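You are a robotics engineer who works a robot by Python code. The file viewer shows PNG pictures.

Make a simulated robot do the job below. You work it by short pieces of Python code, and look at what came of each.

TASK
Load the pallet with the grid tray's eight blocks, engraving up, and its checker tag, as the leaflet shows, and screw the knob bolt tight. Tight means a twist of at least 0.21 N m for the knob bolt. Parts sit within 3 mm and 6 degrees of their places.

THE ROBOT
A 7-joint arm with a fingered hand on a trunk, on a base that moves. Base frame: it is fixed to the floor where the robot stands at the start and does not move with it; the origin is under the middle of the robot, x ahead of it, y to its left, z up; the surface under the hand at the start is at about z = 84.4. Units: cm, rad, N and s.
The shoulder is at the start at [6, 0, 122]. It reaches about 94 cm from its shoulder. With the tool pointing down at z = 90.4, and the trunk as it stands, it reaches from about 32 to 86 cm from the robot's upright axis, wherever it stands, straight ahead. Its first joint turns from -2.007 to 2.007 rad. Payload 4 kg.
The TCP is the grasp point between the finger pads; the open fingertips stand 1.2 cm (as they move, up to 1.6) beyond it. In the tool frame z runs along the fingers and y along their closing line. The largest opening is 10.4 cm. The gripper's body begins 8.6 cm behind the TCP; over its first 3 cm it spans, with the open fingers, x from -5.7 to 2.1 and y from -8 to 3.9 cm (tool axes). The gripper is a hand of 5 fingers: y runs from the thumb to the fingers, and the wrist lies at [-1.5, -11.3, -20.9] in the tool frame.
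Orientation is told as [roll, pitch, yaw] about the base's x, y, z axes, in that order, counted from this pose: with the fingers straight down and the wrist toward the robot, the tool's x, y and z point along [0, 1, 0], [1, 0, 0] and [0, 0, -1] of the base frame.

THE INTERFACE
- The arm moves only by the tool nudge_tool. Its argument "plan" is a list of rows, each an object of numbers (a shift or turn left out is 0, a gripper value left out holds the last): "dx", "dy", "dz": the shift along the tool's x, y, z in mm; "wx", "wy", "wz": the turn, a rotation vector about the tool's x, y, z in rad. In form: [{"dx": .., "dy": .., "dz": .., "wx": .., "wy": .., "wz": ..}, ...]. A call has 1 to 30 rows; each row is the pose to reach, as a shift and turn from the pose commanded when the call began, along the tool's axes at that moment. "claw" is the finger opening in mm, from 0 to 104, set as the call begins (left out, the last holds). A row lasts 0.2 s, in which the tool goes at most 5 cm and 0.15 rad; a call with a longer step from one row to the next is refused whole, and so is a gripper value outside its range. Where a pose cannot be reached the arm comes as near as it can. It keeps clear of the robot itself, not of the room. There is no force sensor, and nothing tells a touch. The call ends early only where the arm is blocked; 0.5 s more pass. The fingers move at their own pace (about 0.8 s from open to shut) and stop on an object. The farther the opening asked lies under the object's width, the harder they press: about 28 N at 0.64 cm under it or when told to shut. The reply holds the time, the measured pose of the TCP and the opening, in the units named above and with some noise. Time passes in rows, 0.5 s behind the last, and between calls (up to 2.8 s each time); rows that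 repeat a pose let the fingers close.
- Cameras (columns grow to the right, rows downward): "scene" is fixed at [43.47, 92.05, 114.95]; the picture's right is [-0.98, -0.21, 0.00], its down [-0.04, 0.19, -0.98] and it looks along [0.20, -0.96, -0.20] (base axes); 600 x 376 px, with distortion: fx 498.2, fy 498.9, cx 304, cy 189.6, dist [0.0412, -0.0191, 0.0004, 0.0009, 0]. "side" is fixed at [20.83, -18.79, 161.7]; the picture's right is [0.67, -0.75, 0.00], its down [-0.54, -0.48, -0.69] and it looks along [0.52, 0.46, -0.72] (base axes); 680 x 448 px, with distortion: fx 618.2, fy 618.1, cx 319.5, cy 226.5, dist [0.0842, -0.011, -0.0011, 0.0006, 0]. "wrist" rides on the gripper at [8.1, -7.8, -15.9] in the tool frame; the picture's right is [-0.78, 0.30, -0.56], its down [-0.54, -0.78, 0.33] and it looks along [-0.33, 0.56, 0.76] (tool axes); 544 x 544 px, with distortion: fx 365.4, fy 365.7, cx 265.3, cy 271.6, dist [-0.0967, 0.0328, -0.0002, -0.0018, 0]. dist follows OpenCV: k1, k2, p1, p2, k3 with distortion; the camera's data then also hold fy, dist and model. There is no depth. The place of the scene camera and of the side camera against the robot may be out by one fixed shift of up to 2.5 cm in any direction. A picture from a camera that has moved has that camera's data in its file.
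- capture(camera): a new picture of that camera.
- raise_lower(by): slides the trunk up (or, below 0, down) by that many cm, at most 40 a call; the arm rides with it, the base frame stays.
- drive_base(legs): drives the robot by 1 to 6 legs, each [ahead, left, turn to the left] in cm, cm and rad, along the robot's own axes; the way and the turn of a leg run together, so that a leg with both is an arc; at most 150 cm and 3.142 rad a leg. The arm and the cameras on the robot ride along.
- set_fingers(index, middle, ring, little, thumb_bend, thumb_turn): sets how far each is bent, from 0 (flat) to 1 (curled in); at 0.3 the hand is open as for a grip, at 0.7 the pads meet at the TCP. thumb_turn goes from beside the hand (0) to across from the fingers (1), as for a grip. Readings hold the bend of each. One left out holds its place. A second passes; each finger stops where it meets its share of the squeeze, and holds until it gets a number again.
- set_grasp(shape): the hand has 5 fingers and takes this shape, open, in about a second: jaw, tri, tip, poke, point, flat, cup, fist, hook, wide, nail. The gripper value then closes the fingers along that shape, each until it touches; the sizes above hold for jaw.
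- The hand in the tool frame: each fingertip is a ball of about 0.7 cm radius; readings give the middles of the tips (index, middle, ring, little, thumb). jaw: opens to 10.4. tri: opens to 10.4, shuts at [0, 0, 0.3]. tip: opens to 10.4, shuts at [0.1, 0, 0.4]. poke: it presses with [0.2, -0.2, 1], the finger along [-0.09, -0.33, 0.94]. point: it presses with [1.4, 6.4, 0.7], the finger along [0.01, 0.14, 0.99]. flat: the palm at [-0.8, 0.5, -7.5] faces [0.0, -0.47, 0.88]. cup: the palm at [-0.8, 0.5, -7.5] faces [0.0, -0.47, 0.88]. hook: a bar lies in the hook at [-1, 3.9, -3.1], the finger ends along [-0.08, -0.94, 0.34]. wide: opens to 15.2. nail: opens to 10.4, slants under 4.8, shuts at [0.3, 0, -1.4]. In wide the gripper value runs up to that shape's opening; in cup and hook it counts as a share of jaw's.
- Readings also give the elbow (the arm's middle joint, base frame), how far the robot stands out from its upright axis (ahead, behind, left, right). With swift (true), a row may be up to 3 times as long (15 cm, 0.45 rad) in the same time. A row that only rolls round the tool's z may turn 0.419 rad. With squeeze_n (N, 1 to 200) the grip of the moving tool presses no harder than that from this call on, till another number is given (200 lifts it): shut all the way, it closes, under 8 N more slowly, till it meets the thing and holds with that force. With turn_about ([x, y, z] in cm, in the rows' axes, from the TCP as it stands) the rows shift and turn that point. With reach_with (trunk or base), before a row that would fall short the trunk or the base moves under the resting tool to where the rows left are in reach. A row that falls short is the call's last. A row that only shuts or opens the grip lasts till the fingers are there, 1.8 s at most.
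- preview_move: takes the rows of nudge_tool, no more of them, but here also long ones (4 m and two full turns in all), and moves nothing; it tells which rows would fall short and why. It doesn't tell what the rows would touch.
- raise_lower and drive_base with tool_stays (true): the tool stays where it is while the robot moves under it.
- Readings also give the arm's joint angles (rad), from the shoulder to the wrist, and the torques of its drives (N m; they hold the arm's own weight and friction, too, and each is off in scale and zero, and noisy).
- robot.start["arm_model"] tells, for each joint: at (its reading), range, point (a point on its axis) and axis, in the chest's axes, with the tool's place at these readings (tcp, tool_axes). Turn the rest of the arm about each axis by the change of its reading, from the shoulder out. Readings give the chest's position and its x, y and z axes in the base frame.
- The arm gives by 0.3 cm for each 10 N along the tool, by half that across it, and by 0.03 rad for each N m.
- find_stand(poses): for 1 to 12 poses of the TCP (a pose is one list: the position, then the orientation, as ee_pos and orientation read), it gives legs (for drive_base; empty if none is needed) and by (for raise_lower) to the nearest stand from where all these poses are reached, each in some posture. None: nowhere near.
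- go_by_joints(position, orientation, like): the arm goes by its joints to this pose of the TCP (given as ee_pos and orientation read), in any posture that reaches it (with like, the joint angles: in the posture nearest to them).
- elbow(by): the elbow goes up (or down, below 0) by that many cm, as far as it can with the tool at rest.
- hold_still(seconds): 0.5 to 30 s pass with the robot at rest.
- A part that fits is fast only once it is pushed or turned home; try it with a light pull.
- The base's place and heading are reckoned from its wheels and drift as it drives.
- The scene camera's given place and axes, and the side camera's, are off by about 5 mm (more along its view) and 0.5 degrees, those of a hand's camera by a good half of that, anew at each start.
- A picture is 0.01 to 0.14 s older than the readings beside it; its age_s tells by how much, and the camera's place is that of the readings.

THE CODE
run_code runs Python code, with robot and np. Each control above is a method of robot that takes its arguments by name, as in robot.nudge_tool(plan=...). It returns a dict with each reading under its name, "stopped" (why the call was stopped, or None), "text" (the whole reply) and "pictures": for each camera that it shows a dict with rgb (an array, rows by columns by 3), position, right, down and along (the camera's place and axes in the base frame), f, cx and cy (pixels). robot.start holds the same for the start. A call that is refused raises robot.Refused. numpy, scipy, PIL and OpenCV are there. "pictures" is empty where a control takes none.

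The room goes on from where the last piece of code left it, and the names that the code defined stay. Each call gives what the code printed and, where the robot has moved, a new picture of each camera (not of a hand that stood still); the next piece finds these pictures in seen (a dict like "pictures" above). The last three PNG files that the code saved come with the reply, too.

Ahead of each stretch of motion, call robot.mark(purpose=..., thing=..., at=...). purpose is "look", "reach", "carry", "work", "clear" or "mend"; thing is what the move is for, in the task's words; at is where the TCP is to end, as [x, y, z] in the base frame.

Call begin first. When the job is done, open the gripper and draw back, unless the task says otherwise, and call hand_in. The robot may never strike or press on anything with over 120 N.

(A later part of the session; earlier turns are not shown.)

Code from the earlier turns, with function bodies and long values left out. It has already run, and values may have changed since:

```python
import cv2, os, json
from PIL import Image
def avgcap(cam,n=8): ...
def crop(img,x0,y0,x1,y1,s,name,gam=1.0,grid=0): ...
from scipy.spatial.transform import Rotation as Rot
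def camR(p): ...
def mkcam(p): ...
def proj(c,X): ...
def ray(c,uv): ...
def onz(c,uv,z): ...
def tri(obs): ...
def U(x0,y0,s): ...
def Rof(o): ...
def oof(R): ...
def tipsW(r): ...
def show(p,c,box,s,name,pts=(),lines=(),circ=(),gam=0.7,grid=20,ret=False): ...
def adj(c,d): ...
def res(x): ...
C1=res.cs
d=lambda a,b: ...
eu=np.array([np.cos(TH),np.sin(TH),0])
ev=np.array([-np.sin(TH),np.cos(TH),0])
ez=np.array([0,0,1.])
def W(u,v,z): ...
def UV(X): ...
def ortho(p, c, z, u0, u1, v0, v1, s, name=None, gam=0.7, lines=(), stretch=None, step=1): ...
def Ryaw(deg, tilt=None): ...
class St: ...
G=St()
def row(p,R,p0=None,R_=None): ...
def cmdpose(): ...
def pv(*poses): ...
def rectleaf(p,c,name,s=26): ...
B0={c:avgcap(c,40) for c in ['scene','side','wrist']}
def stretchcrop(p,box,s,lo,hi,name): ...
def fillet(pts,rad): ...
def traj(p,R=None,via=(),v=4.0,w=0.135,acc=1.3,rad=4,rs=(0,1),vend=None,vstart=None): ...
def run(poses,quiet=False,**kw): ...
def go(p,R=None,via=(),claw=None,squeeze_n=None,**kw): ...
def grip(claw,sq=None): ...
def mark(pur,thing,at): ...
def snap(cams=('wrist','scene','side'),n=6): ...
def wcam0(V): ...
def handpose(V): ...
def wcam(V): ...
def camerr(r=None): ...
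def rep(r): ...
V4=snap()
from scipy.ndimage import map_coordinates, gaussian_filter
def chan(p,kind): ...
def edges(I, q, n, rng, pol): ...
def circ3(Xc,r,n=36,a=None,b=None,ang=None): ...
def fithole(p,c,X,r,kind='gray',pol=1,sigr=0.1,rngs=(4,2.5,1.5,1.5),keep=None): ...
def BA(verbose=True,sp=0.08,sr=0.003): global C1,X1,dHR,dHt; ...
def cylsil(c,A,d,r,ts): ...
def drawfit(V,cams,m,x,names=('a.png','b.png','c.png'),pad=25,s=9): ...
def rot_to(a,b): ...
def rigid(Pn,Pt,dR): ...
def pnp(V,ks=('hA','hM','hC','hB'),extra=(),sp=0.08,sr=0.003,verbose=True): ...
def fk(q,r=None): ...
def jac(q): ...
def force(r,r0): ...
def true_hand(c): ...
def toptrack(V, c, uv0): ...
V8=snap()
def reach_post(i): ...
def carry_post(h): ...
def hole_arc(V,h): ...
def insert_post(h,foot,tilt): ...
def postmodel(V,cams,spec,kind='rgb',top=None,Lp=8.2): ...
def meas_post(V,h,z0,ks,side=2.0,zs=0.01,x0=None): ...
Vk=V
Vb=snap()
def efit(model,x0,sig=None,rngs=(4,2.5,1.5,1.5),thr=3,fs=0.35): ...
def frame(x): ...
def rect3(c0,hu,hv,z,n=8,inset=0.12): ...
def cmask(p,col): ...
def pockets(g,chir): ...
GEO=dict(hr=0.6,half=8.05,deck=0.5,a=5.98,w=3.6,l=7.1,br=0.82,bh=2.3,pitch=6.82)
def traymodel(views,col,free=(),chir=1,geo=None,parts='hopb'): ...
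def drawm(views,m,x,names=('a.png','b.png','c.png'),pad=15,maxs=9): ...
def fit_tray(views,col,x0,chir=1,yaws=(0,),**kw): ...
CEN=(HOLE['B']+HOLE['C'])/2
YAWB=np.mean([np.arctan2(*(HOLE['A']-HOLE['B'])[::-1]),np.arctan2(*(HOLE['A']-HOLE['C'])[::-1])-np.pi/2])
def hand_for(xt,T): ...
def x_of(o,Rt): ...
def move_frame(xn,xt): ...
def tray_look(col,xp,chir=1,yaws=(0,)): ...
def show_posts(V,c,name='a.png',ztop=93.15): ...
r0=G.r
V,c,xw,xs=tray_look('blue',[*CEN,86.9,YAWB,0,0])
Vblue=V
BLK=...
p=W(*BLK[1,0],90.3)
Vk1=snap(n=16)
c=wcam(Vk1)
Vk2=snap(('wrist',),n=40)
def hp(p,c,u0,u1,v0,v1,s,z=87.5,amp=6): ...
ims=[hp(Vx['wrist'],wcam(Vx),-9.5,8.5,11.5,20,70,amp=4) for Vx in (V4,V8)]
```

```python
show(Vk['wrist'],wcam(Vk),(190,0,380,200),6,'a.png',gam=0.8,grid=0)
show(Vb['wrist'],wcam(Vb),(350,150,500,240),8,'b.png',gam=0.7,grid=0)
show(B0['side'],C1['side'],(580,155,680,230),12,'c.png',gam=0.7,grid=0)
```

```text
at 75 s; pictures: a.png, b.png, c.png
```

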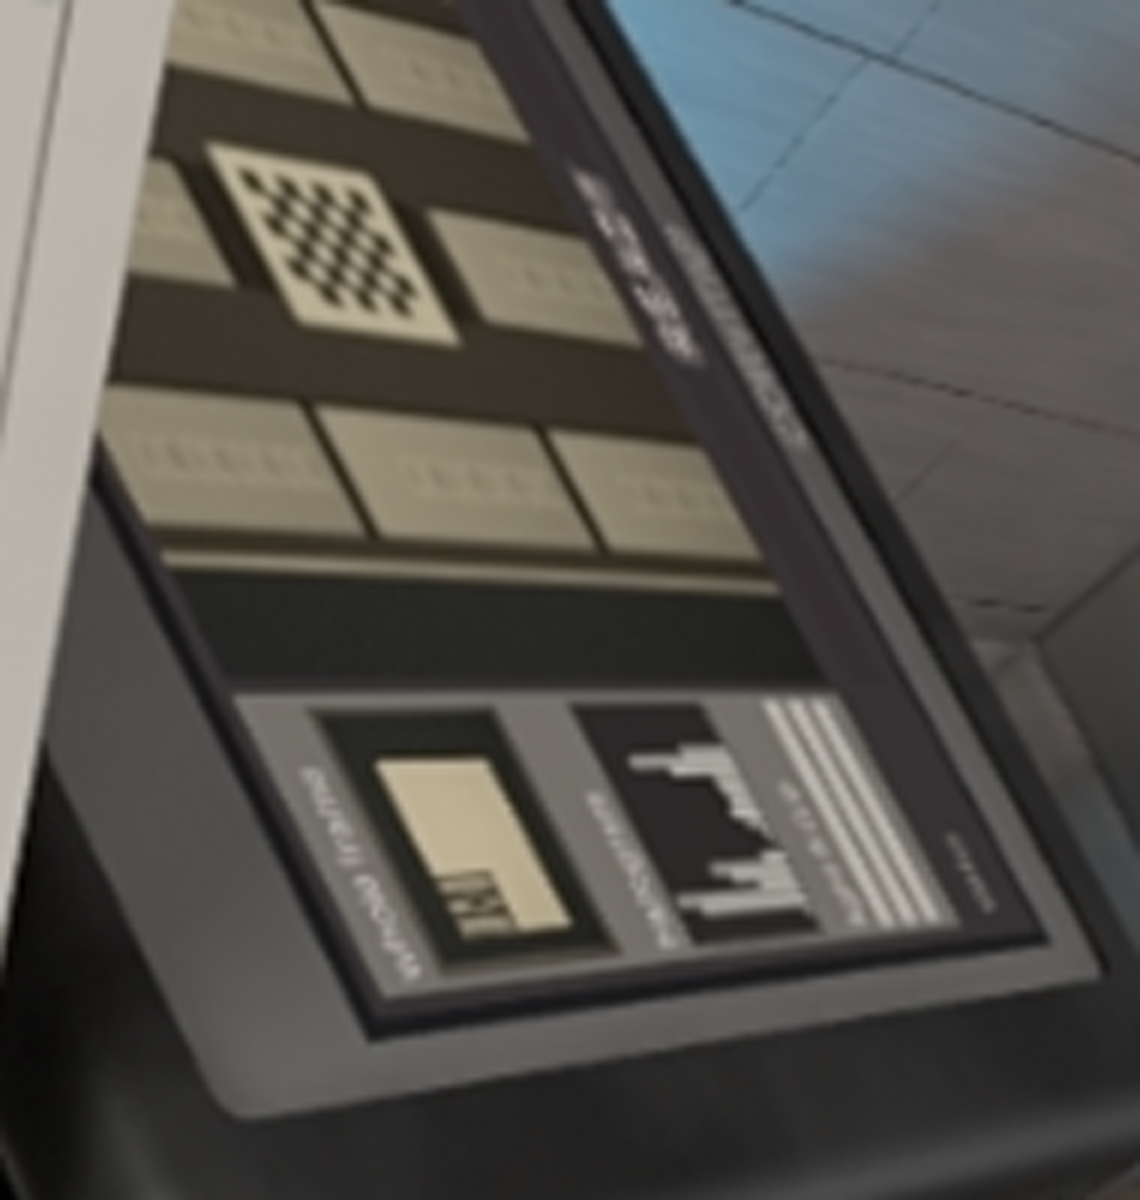

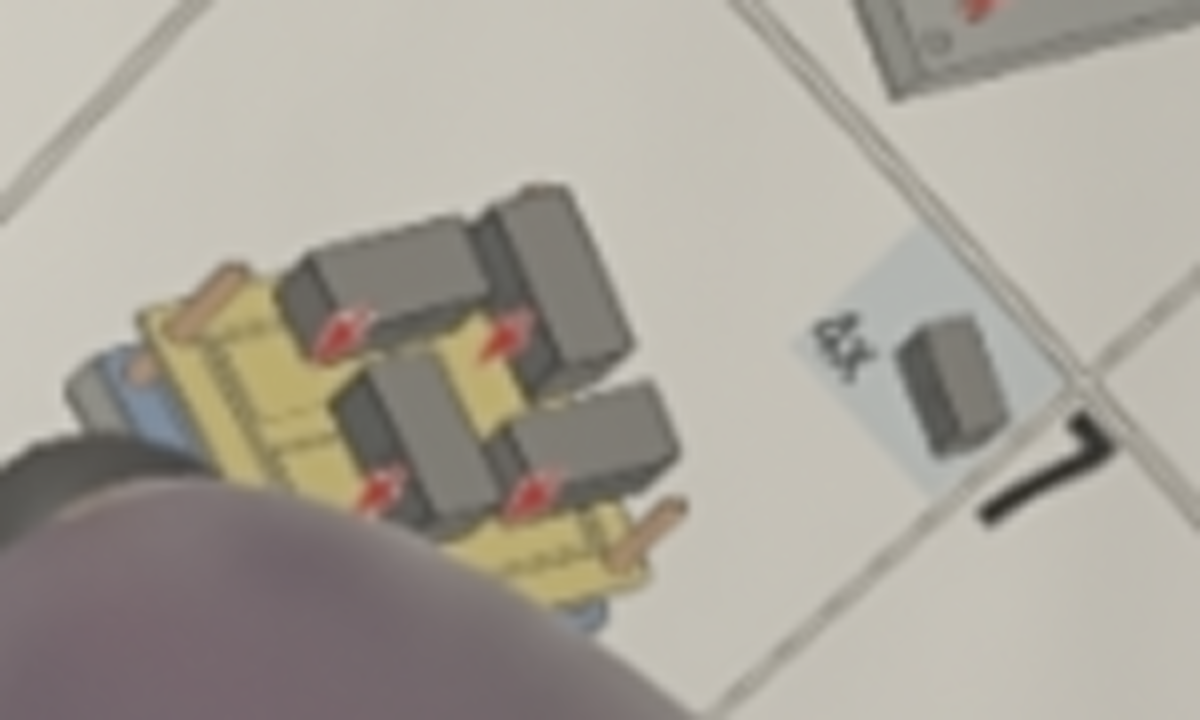

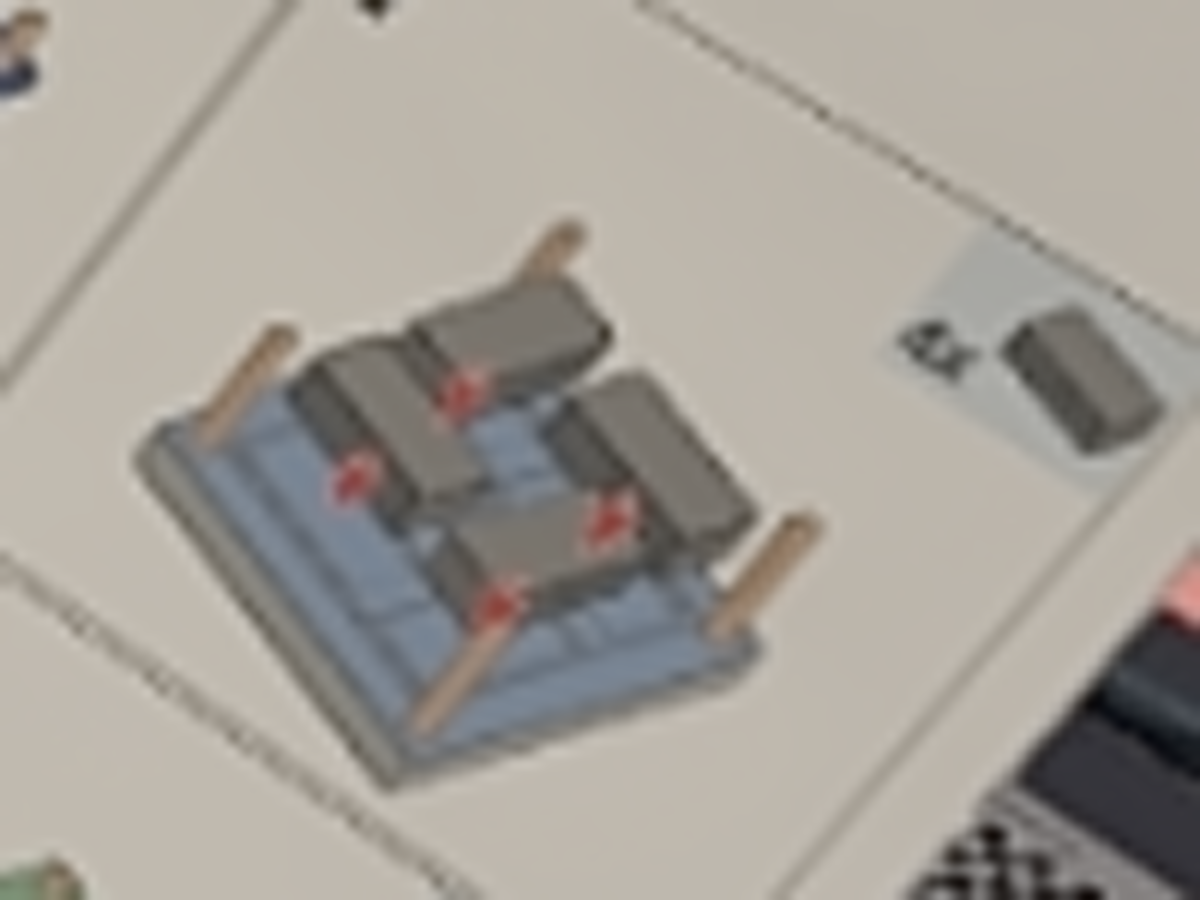

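```python
def topface(p,c,uv,s=90,amp=1.5,z=87.5):
    im,raw=ortho(p,c,z,uv[0]-1.55,uv[0]+1.55,uv[1]-3.3,uv[1]+3.2,s)
    g=raw.mean(2); h=gaussian_filter(g,s*0.025,mode='nearest')-gaussian_filter(g,s*0.25,mode='nearest')
    return np.clip(128+h*128/amp,0,255).astype(np.uint8)
c=wcam(Vk2)
Image.fromarray(np.hstack([topface(Vk2['wrist'],c,BLK[k]) for k in ((0,0),(0,1),(1,0),(2,1),(2,2))])).save('a.png')
Image.fromarray(np.hstack([topface(B0['wrist'],C1['w0'],BLK[k],s=55) for k in BLK])).save('b.png')
```

```text
at 75 s; pictures: a.png, b.png
```

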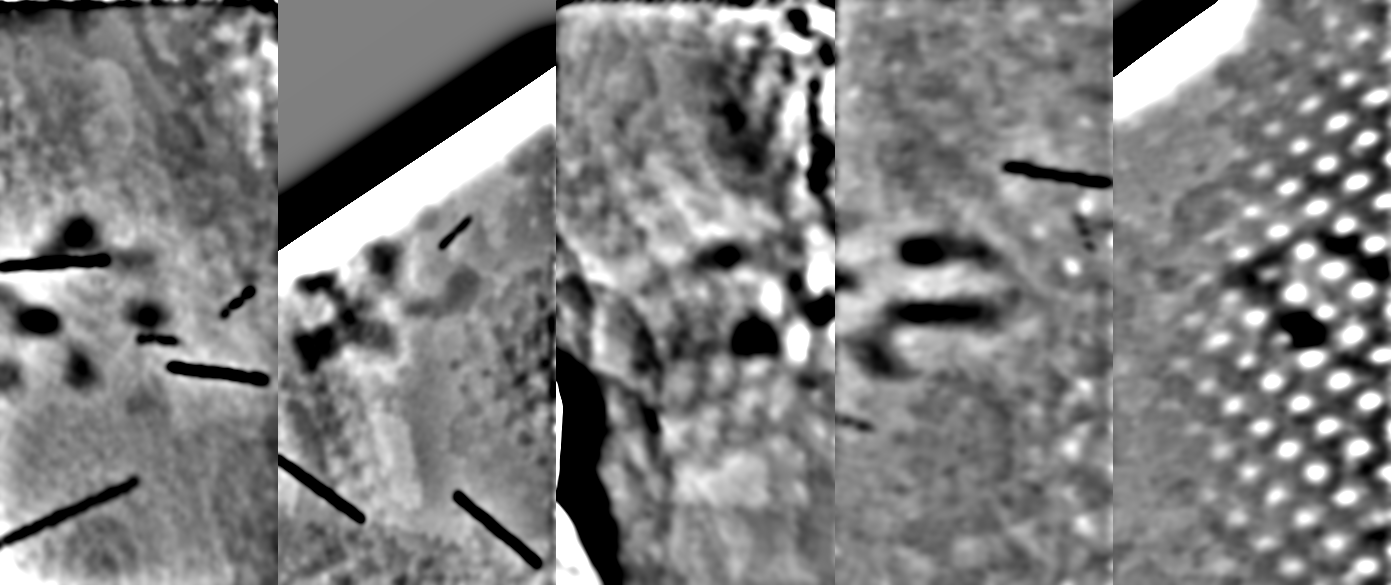

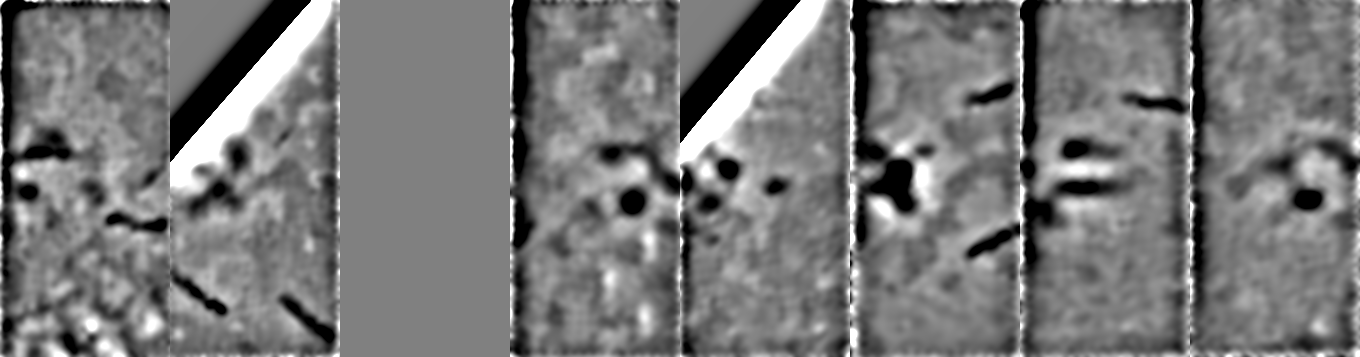

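```python
BG=dict(w=3.46,l=6.96,h=2.0)
def handmask(p):
    # True where the picture is not the hand (white pads, teal, plum, dark joints lie in a fixed region)
    return None
def blockmodel(views,free=(),bottom=True,geo=None,occl=None):
    geo=BG if geo is None else geo
    def m(x):
        g=dict(geo); g.update(zip(free,x[6:6+len(free)])); o,R=frame(x); out=[]
        for k,(p,c,far) in enumerate(views):
            M=None if occl is None else occl[k]
            P,T,N=rect3([0,0],g['w']/2-0.02,g['l']/2-0.02,-0.02,n=14,inset=0.2); cl=R.T@(c['C']-o)
            facing=np.repeat([np.mean(np.sum((cl-P)*N,1)[i*14:(i+1)*14])>0 for i in range(4)],14)
            ff=m.face.setdefault(k,facing)
            out.append((p['f32'],c,o+P[~ff]@R.T,T[~ff]@R.T,N[~ff]@R.T,0,M,0))
            if bottom and ff.any():
                Pb=P[ff].copy(); Pb[:,2]=-g['h']+0.02; out.append((p['f32'],c,o+Pb@R.T,T[ff]@R.T,N[ff]@R.T,0,M,0))
            if far==0 and ff.any(): out.append((p['f32'],c,o+(P[ff]-0.03*N[ff])@R.T,T[ff]@R.T,N[ff]@R.T,0,M,0))
        return out
    m.face={}
    return m
for k in BLK:
    views=[(B0['wrist'],C1['w0'],1),(B0['side'],C1['side'],1),(B0['scene'],C1['scene'],1)]
    def m(x):
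        o,R=frame([x[0],x[1],x[2],x[3],0,0]); P,T,N=rect3([0,0],x[4]/2,x[5]/2,0,n=12,inset=0.25)
        return [(chan(p,'gray') if 0 else p['g'],c,o+P@R.T,T@R.T,N@R.T,0) for p,c,f in views]
    for p,c,f in views: p['g']=chan(p,'gray')
    x=efit(m,[*BLK[k],87.5,0,3.46,6.96],sig=[1,1,.1,.1,.1,.1],rngs=(1.5,1.2,1),thr=1.5); print(k,x,efit.info)
views=[(Vk2['wrist'],wcam(Vk2),0)]; Vk2['wrist']['g']=chan(Vk2['wrist'],'gray')
for k in ((0,0),(1,0),(2,1)):
    x=efit(m,[*BLK[k],87.5,0,3.46,6.96],sig=[1,1,.001,.1,.1,.1],rngs=(3,2,1.2),thr=1.5); print(k,x,efit.info)
```

```text
(0, 0) [-6.995 15.585 87.36   0.001  3.499  7.058] (0.1, 130, 144)
(0, 1) [-7.108 23.07  87.535  0.002  3.479  6.937] (0.13, 122, 144)
(0, 2) [-7.096 30.622 87.555  0.01   3.436  7.091] (0.13, 87, 144)
(1, 0) [-0.286 15.604 87.456  0.001  3.496  7.044] (0.07, 134, 144)
(1, 2) [-0.351 30.404 87.492  0.007  3.495  6.68 ] (0.13, 114, 144)
(2, 0) [ 6.312 15.585 87.606  0.011  3.502  6.993] (0.14, 140, 144)
(2, 1) [ 6.324 23.056 87.499  0.003  3.514  6.989] (0.1, 134, 144)
(2, 2) [ 6.252 30.541 87.6    0.003  3.503  6.973] (0.12, 130, 144)
(0, 0) [-7.067 15.505 87.5    0.001  3.434  6.956] (0.1, 48, 48)
(1, 0) [-0.338 15.474 87.5   -0.002  3.452  7.124] (0.06, 32, 48)
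(2, 1) [ 6.359 23.019 87.5    0.     3.609  6.974] (0.06, 48, 48)
at 75 s; pictures: none, as the robot has not moved
```

```python
BG.update(w=3.5,l=7.0)
BLK={(i,j):np.array([u,v]) for i,u in enumerate((-7.04,-0.33,6.33)) for j,v in enumerate((15.58,23.06,30.55)) if (i,j)!=(1,1)}
R=Ryaw(0); p=W(*BLK[1,0],87.1)+0.03*eu+0.05*ev
mark('reach','block',p)
go(p,R,v=2)
r=grip(0,20); print(r['fingertips'],r['joint torques'])
V=snap(); c=wcam(V)
show(V['wrist'],c,(120,230,340,440),5,'a.png',gam=0.6)
show(V['scene'],C1['scene'],(270,220,360,300),10,'b.png')
```

```text
t 75.9 cmd [-0.3  15.63 87.1 ] err(uvz) [-0.042 -0.007  0.146] rot [-0.    -0.004  0.   ] w 4.54 
t 76.8 cmd [-0.3  15.63 87.1 ] err(uvz) [ 0.035 -0.105  0.198] rot [ 0.002 -0.004  0.   ] w 3.18 
[[0.94, 2.11, 0.41], [-0.85, 2.12, 0.38], [-2.5, -0.71, -5.48], [-3.61, -0.76, -6.21], [0.06, -2.58, 0.31]] [2.41, -18.04, -3.88, -1.96, -0.31, 0.09, 0.02]
at 77 s; pictures: scene, wrist, side, a.png, b.png
```

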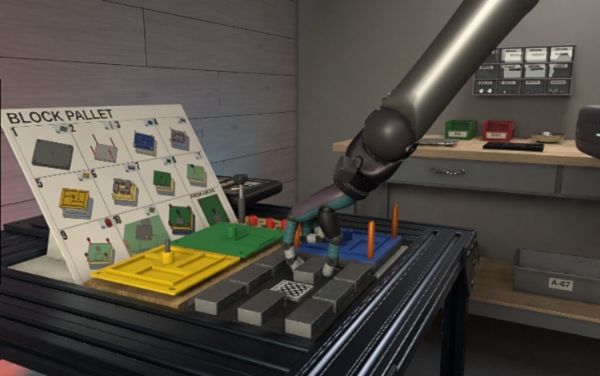

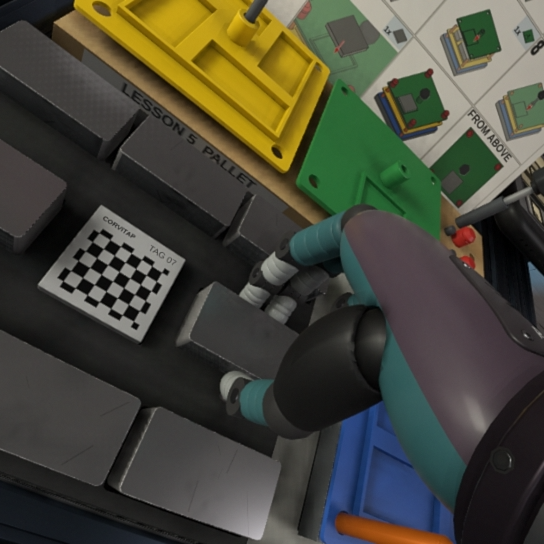

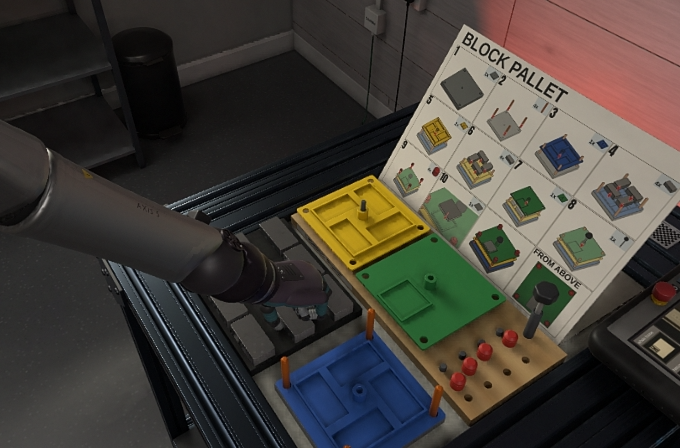

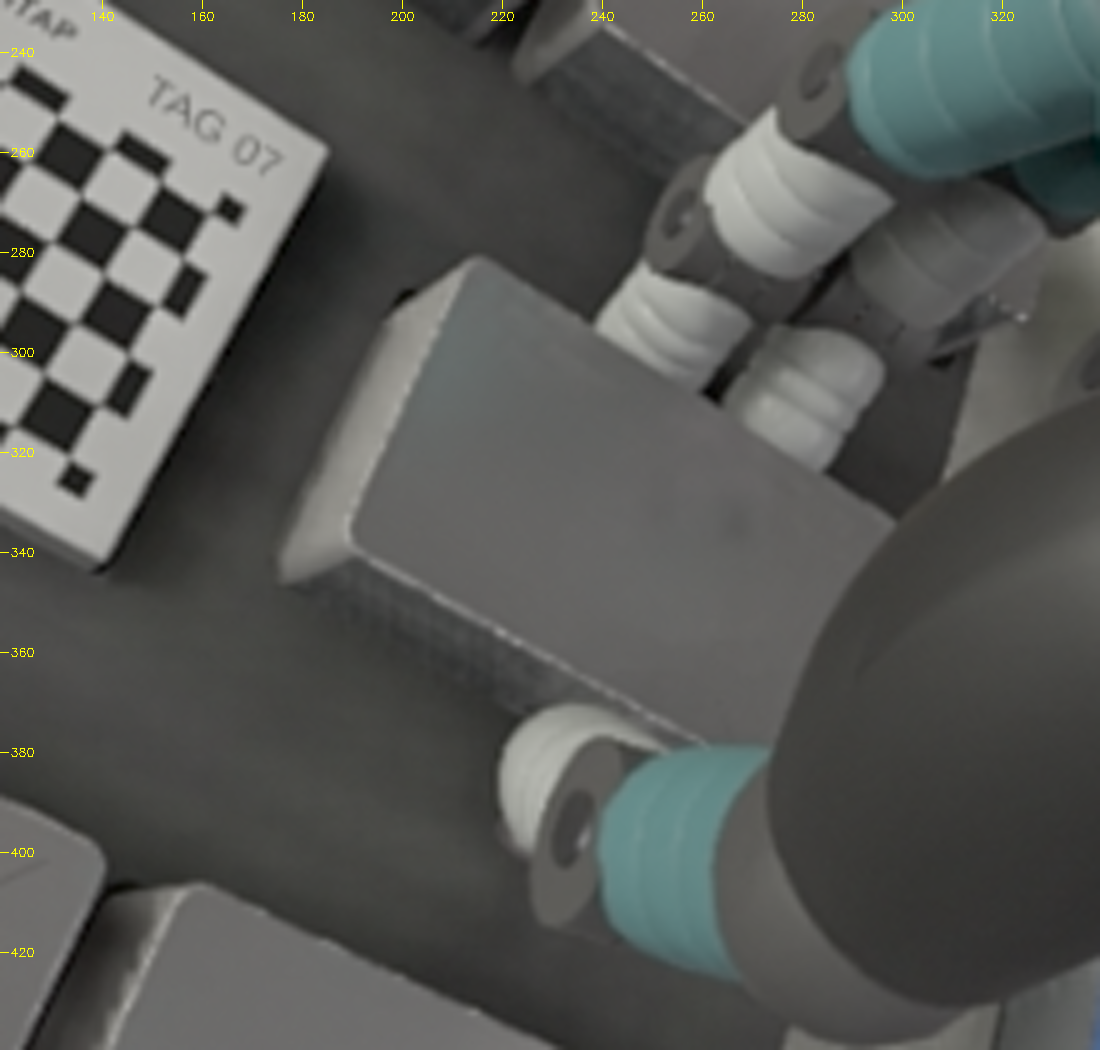

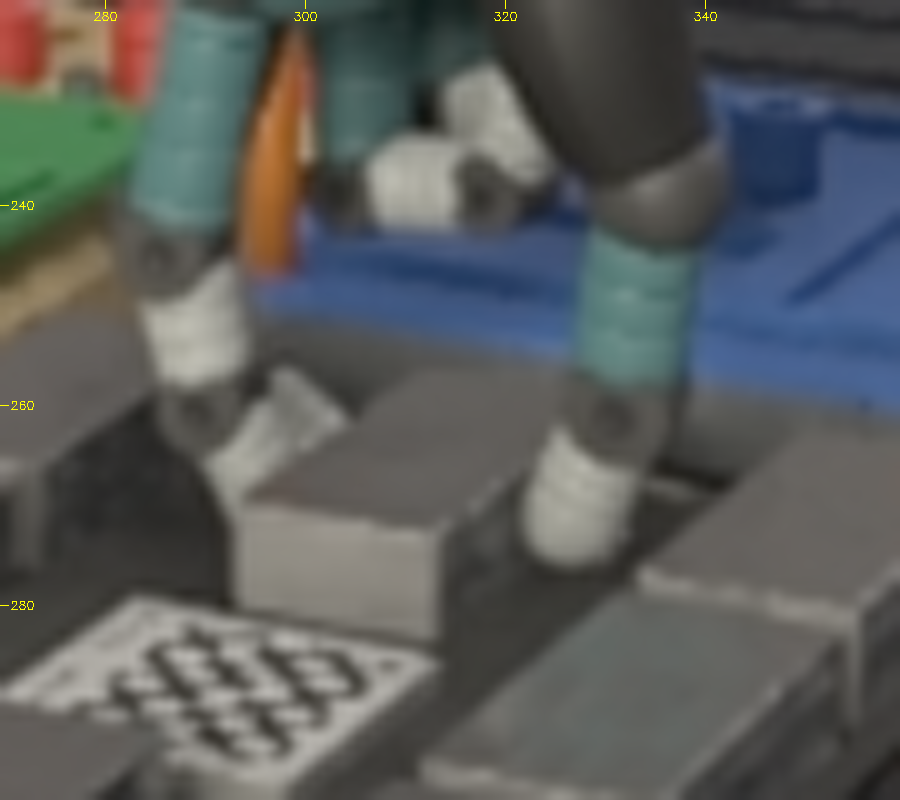

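```python
a=-0.41*eu+0.91*ev; a/=np.linalg.norm(a)
Rl=Rot.from_rotvec(np.cross(-ez,a)*np.radians(50)).as_matrix()@Ryaw(40); pl=W(0,9,101)
print(pv((G.p+[0,0,8],G.R),(pl,Rl),(W(-2.41,-4.16,96),Ryaw(90)),(W(-2.41,-4.16,88.6),Ryaw(90))))
mark('look','block',pl)
r=go(pl,Rl,via=[np.r_[G.p[:2],97]],rad=3,rs=(0.3,1)); print(r['fingertips'])
Vu=snap(n=30)
q=proj(C1['scene'],pl); box=(int(q[0])-45,int(q[1])-35,int(q[0])+45,int(q[1])+40)
show(Vu['scene'],C1['scene'],box,12,'a.png',gam=0.6)
show(Vu['wrist'],wcam(Vu),(120,230,340,440),5,'b.png',gam=0.6)
```

```text
every row is in reach
t 80.0 cmd [  0.   9. 101.] err(uvz) [-0.03  -0.237  0.09 ] rot [ 0.002 -0.     0.003] w 2.68 
[[0.81, 1.81, 0.4], [-1.0, 1.86, 0.4], [-2.49, -0.4, -6.69], [-3.7, -0.6, -7.11], [0.03, -2.36, 0.28]]
at 80 s; pictures: scene, wrist, side, a.png, b.png
```

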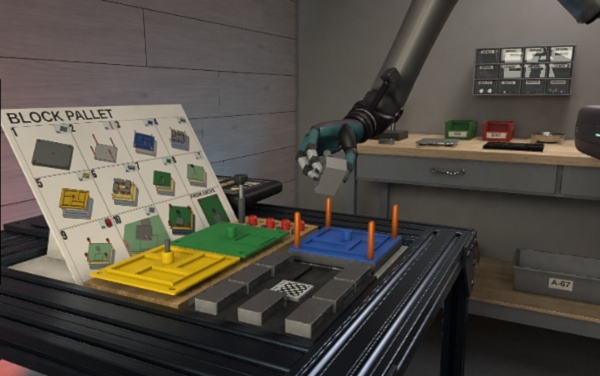

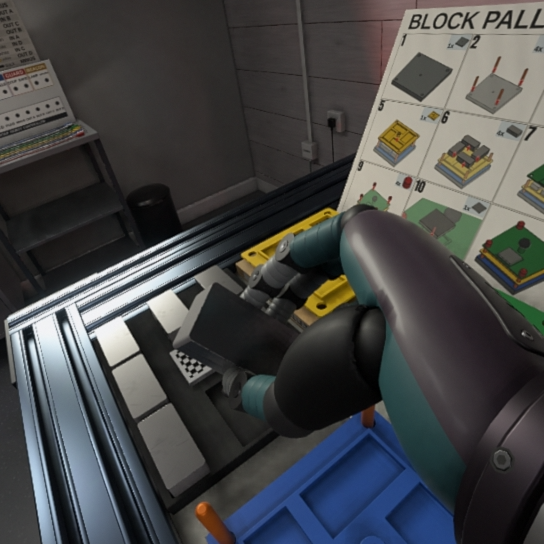

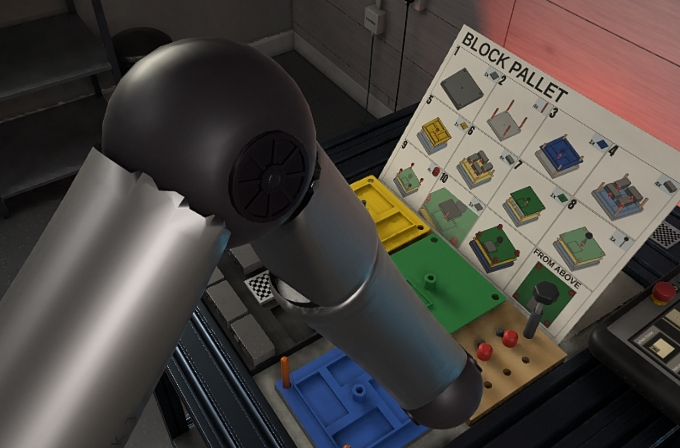

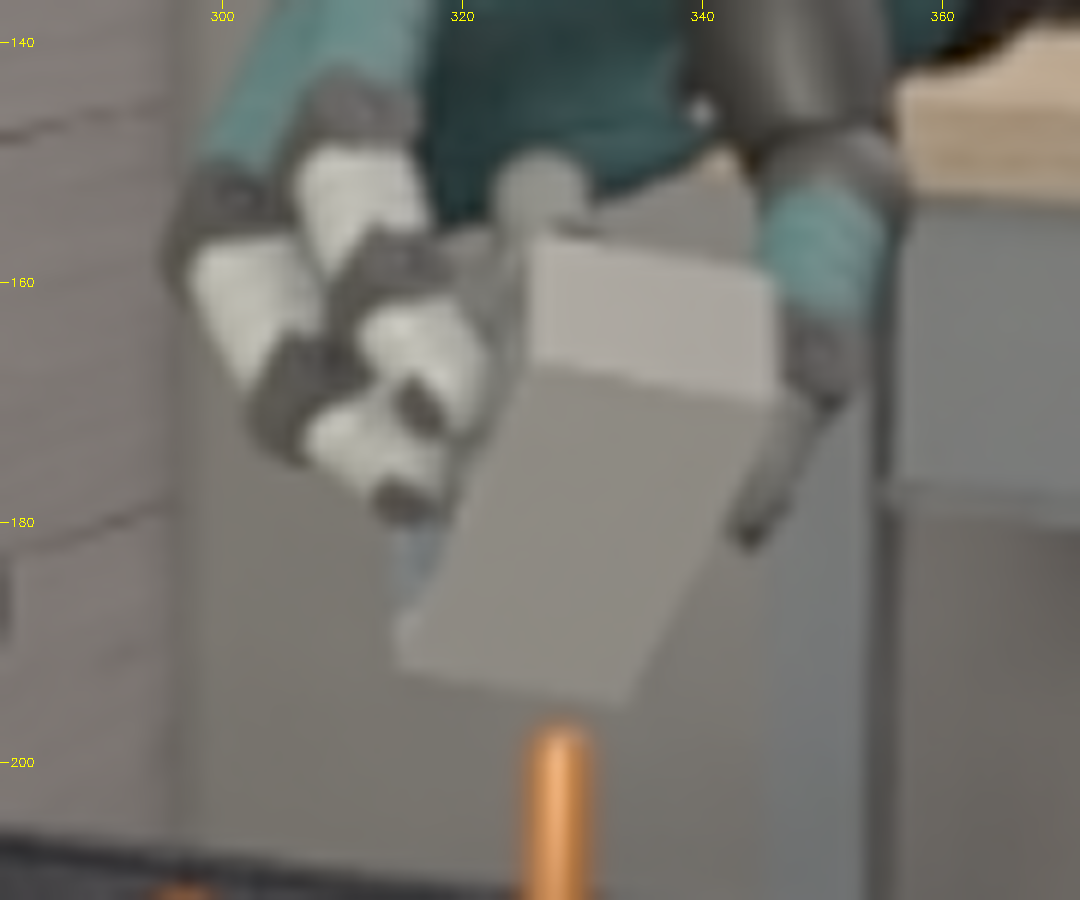

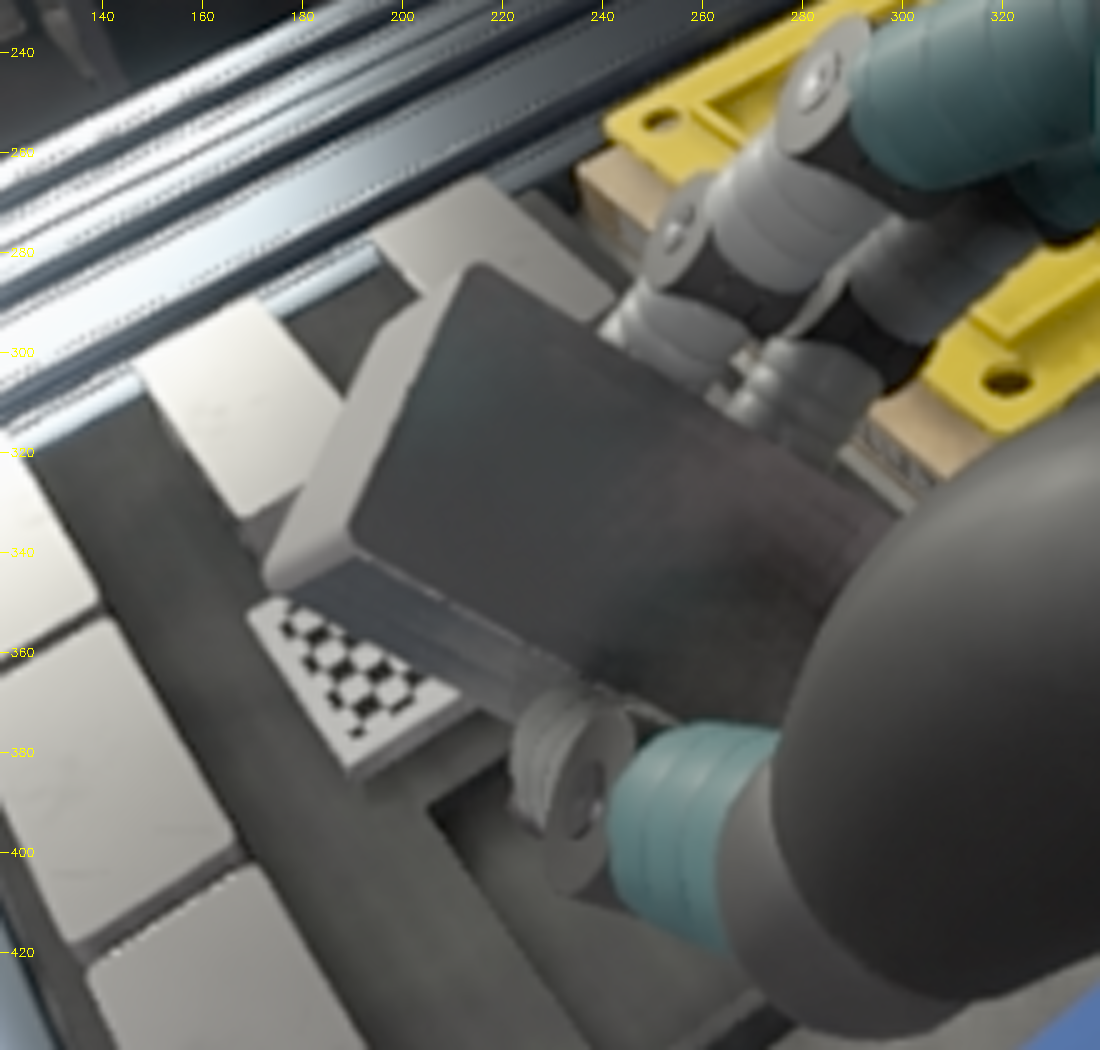

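```python
HM=np.ones((544,544),np.uint8)
cv2.fillPoly(HM,[np.array([[300,322],[283,340],[272,370],[255,368],[232,364],[216,378],[218,410],[270,445],[544,544],[544,200],[350,200],[335,300]],np.int32)],0)
def blockfit(V,c,x0,extra=(),free=(),rngs=(7,4,2,1.5),sig=None,draw=True):
    views=[(V['wrist'],c,0)]+[(V[k],C1[k],1) for k in extra]
    m=blockmodel(views,free,occl=[HM]+[None]*len(extra))
    x=efit(m,list(x0)+[BG[k] for k in free],sig=([.5,.5,.2,.1,.05,.05] if sig is None else sig)+[.2]*len(free),rngs=rngs,thr=1.5)
    print('block',x,efit.info)
    if draw: drawm(views,m,x,pad=25)
    return x
ph,Rh=handpose(Vu); c=wcam(Vu)
BinH=(np.array([0.0,-0.2,-0.25]),np.c_[[0,1,0],[1,0,0],[0,0,-1]].astype(float))
# fit in a virtual upright frame: carry the cameras along with the hand
def virt(c,ph,Rh,p2,R2):
    c=dict(c); c['C']=p2+R2@Rh.T@(c['C']-ph); c['R']=R2@Rh.T@c['R']; return c
p2,R2=W(0,0,100),Ryaw(0)
views=[(Vu['wrist'],virt(c,ph,Rh,p2,R2),0),(Vu['scene'],virt(C1['scene'],ph,Rh,p2,R2),1)]
m=blockmodel(views[:1],('h',),occl=[HM])
x=efit(m,[-0.2,0,100.25,0,0,0,2.0],sig=[.5,.5,.1,.1,.05,.05,.3],rngs=(6,4,2,1.5),thr=1.5); print(x,efit.info); drawm(views[:1],m,x,pad=25)
o,Rb=frame(x); cor=[o+Rb@np.array([su*1.75,sv*3.5,-z]) for z in (0,x[6]) for su,sv in ((1,1),(1,-1),(-1,-1),(-1,1),(1,1))]
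show(Vu['scene'],views[1][1],box,12,'b.png',gam=0.6,lines=[cor[:5],cor[5:]])
```

```text
[ -0.125  -0.043 100.181  -0.007   0.029   0.011   2.117] (0.07, 49, 84)
at 80 s; pictures: a.png, b.png
```

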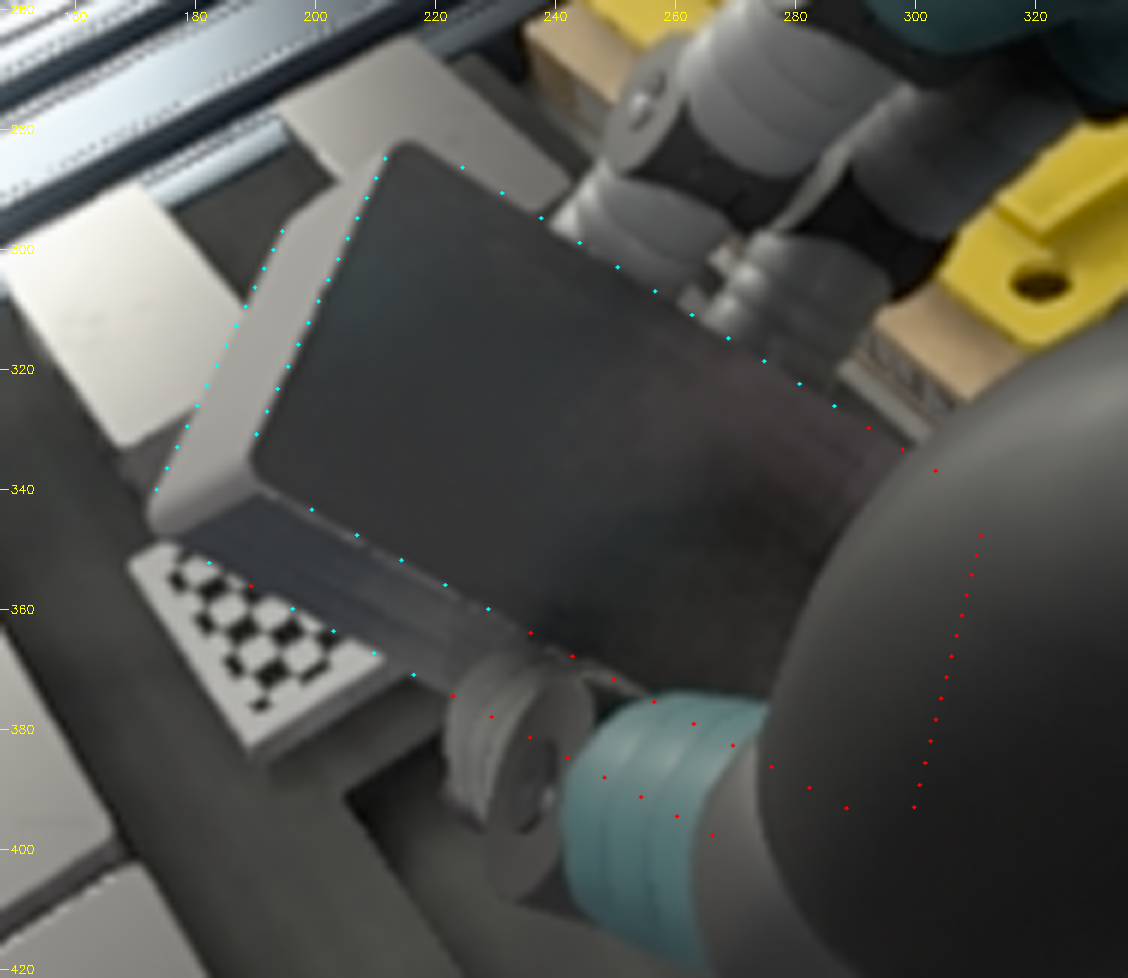

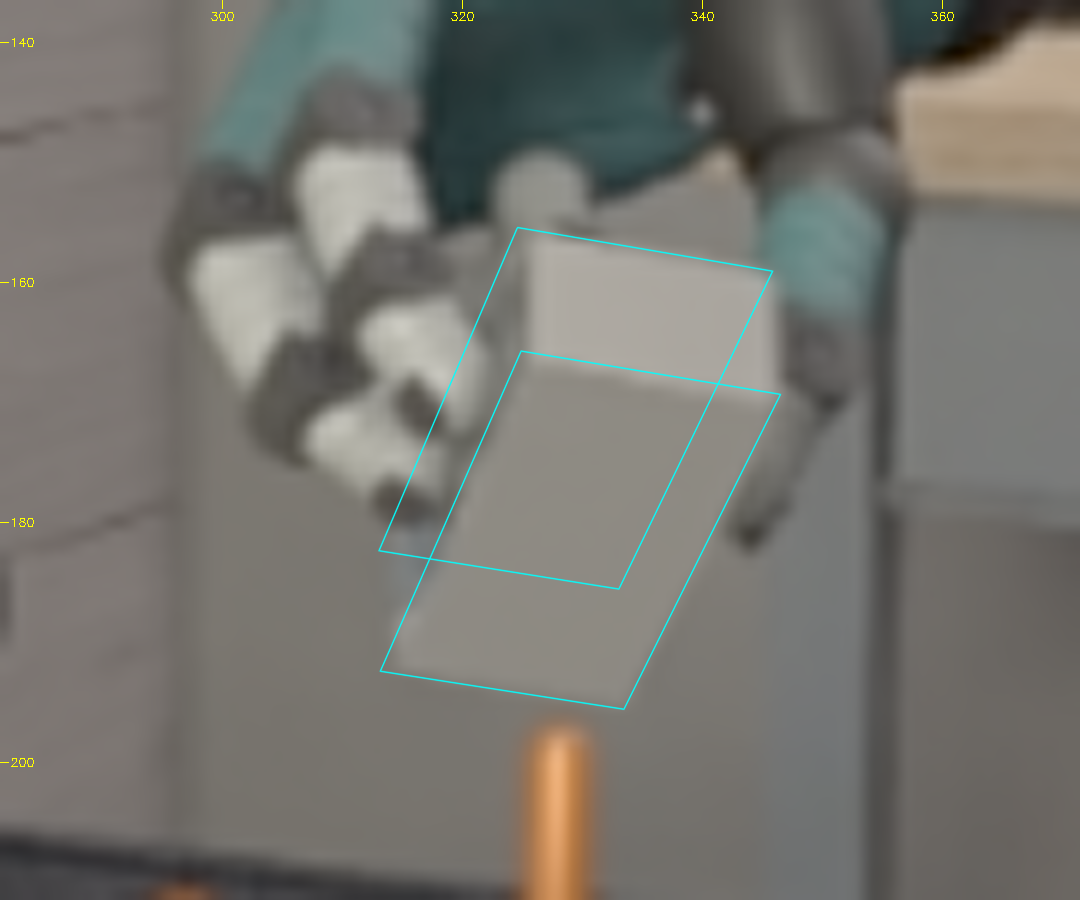

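```python
BG['h']=2.17
o,Rb=frame(x); BinH=(R2.T@(o-p2),R2.T@Rb)
ZBLUE=86.92
def pocket_pose(xt,k,chir,yaw,dz):
    # block pose (top centre) in pocket k of a tray at xt, dz above its seat
    cc,h=pockets(GEO,chir)[k]; o,Rt=frame(xt)
    return x_of(o+Rt@np.r_[cc,BG['h']+dz],Rt@Rot.from_rotvec([0,0,np.radians(yaw)]).as_matrix())
XT=np.r_[CEN,ZBLUE,YAWB,0,0]
print([pockets(GEO,1)[k][0] for k in range(4)])
xh=pocket_pose(XT,3,1,90,0.85); p,R=hand_for(xh,BinH); print(xh,UV(p))
mark('carry','block',p-[0,0,0.85])
r=go(p,R,via=[np.r_[p[:2],98.5]],rad=3,rs=(0,0.68)); print(r['fingertips'])
def block_look(col,chir,xt,k,yaw,extra=('scene',),Bin=None):
    V=snap(n=8); c=wcam(V); ph,Rh=handpose(V); Bin=BinH if Bin is None else Bin
    m=traymodel([(V['wrist'],c,0)],col,chir=chir,parts='opb')
    xtw=efit(m,xt,sig=[.2,.2,.03,.01,.002,.002],rngs=(5,3,2,1.5),thr=1.5); print('tray seen',xtw,efit.info)
    drawm([(V['wrist'],c,0)],m,xtw,names=('c.png',))
    # move the camera so that the tray is where it is known to be
    o,Rt=frame(xtw); o2,Rt2=frame(xt); c=virt(c,o,Rt,o2,Rt2); Rh=Rt2@Rt.T@Rh; ph=o2+Rt2@Rt.T@(ph-o)
    xp=x_of(ph+Rh@Bin[0],Rh@Bin[1]); print('pred',xp)
    xb=blockfit(V,c,xp,extra=extra,sig=[.3,.3,.06,.05,.04,.03])
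    xg=pocket_pose(xt,k,chir,yaw,0); print('off',xb-xg)
    return V,c,xb,xg,ph,Rh
V,c,xb,xg,ph,Rh=block_look('blue',1,XT,3,90,extra=())
```

```text
[array([-4.155,  2.41 ]), array([2.41 , 4.155]), array([ 4.155, -2.41 ]), array([-2.41 , -4.155])]
[-2.449 -4.183 89.94   1.567  0.     0.   ] [-2.494 -4.053 89.763]
t 83.4 cmd [-2.494 -4.053 89.763] err(uvz) [ 0.047 -0.157 -0.073] rot [ 0.    -0.001 -0.001] w 2.64 
[[0.81, 1.81, 0.4], [-0.93, 2.0, 0.42], [-2.49, -0.4, -6.69], [-3.68, -0.4, -7.13], [-0.17, -2.44, 0.27]]
tray seen [-0.013 -0.25  86.908 -0.002 -0.     0.001] (0.2, 65, 160)
pred [-2.419 -4.126 89.875  1.564 -0.001 -0.002]
block [-2.447 -4.164 89.885  1.629  0.082 -0.036] (0.34, 40, 84)
off [ 0.002  0.019  0.795  0.062  0.082 -0.036]
at 83 s; pictures: scene, wrist, side, c.png, a.png
```

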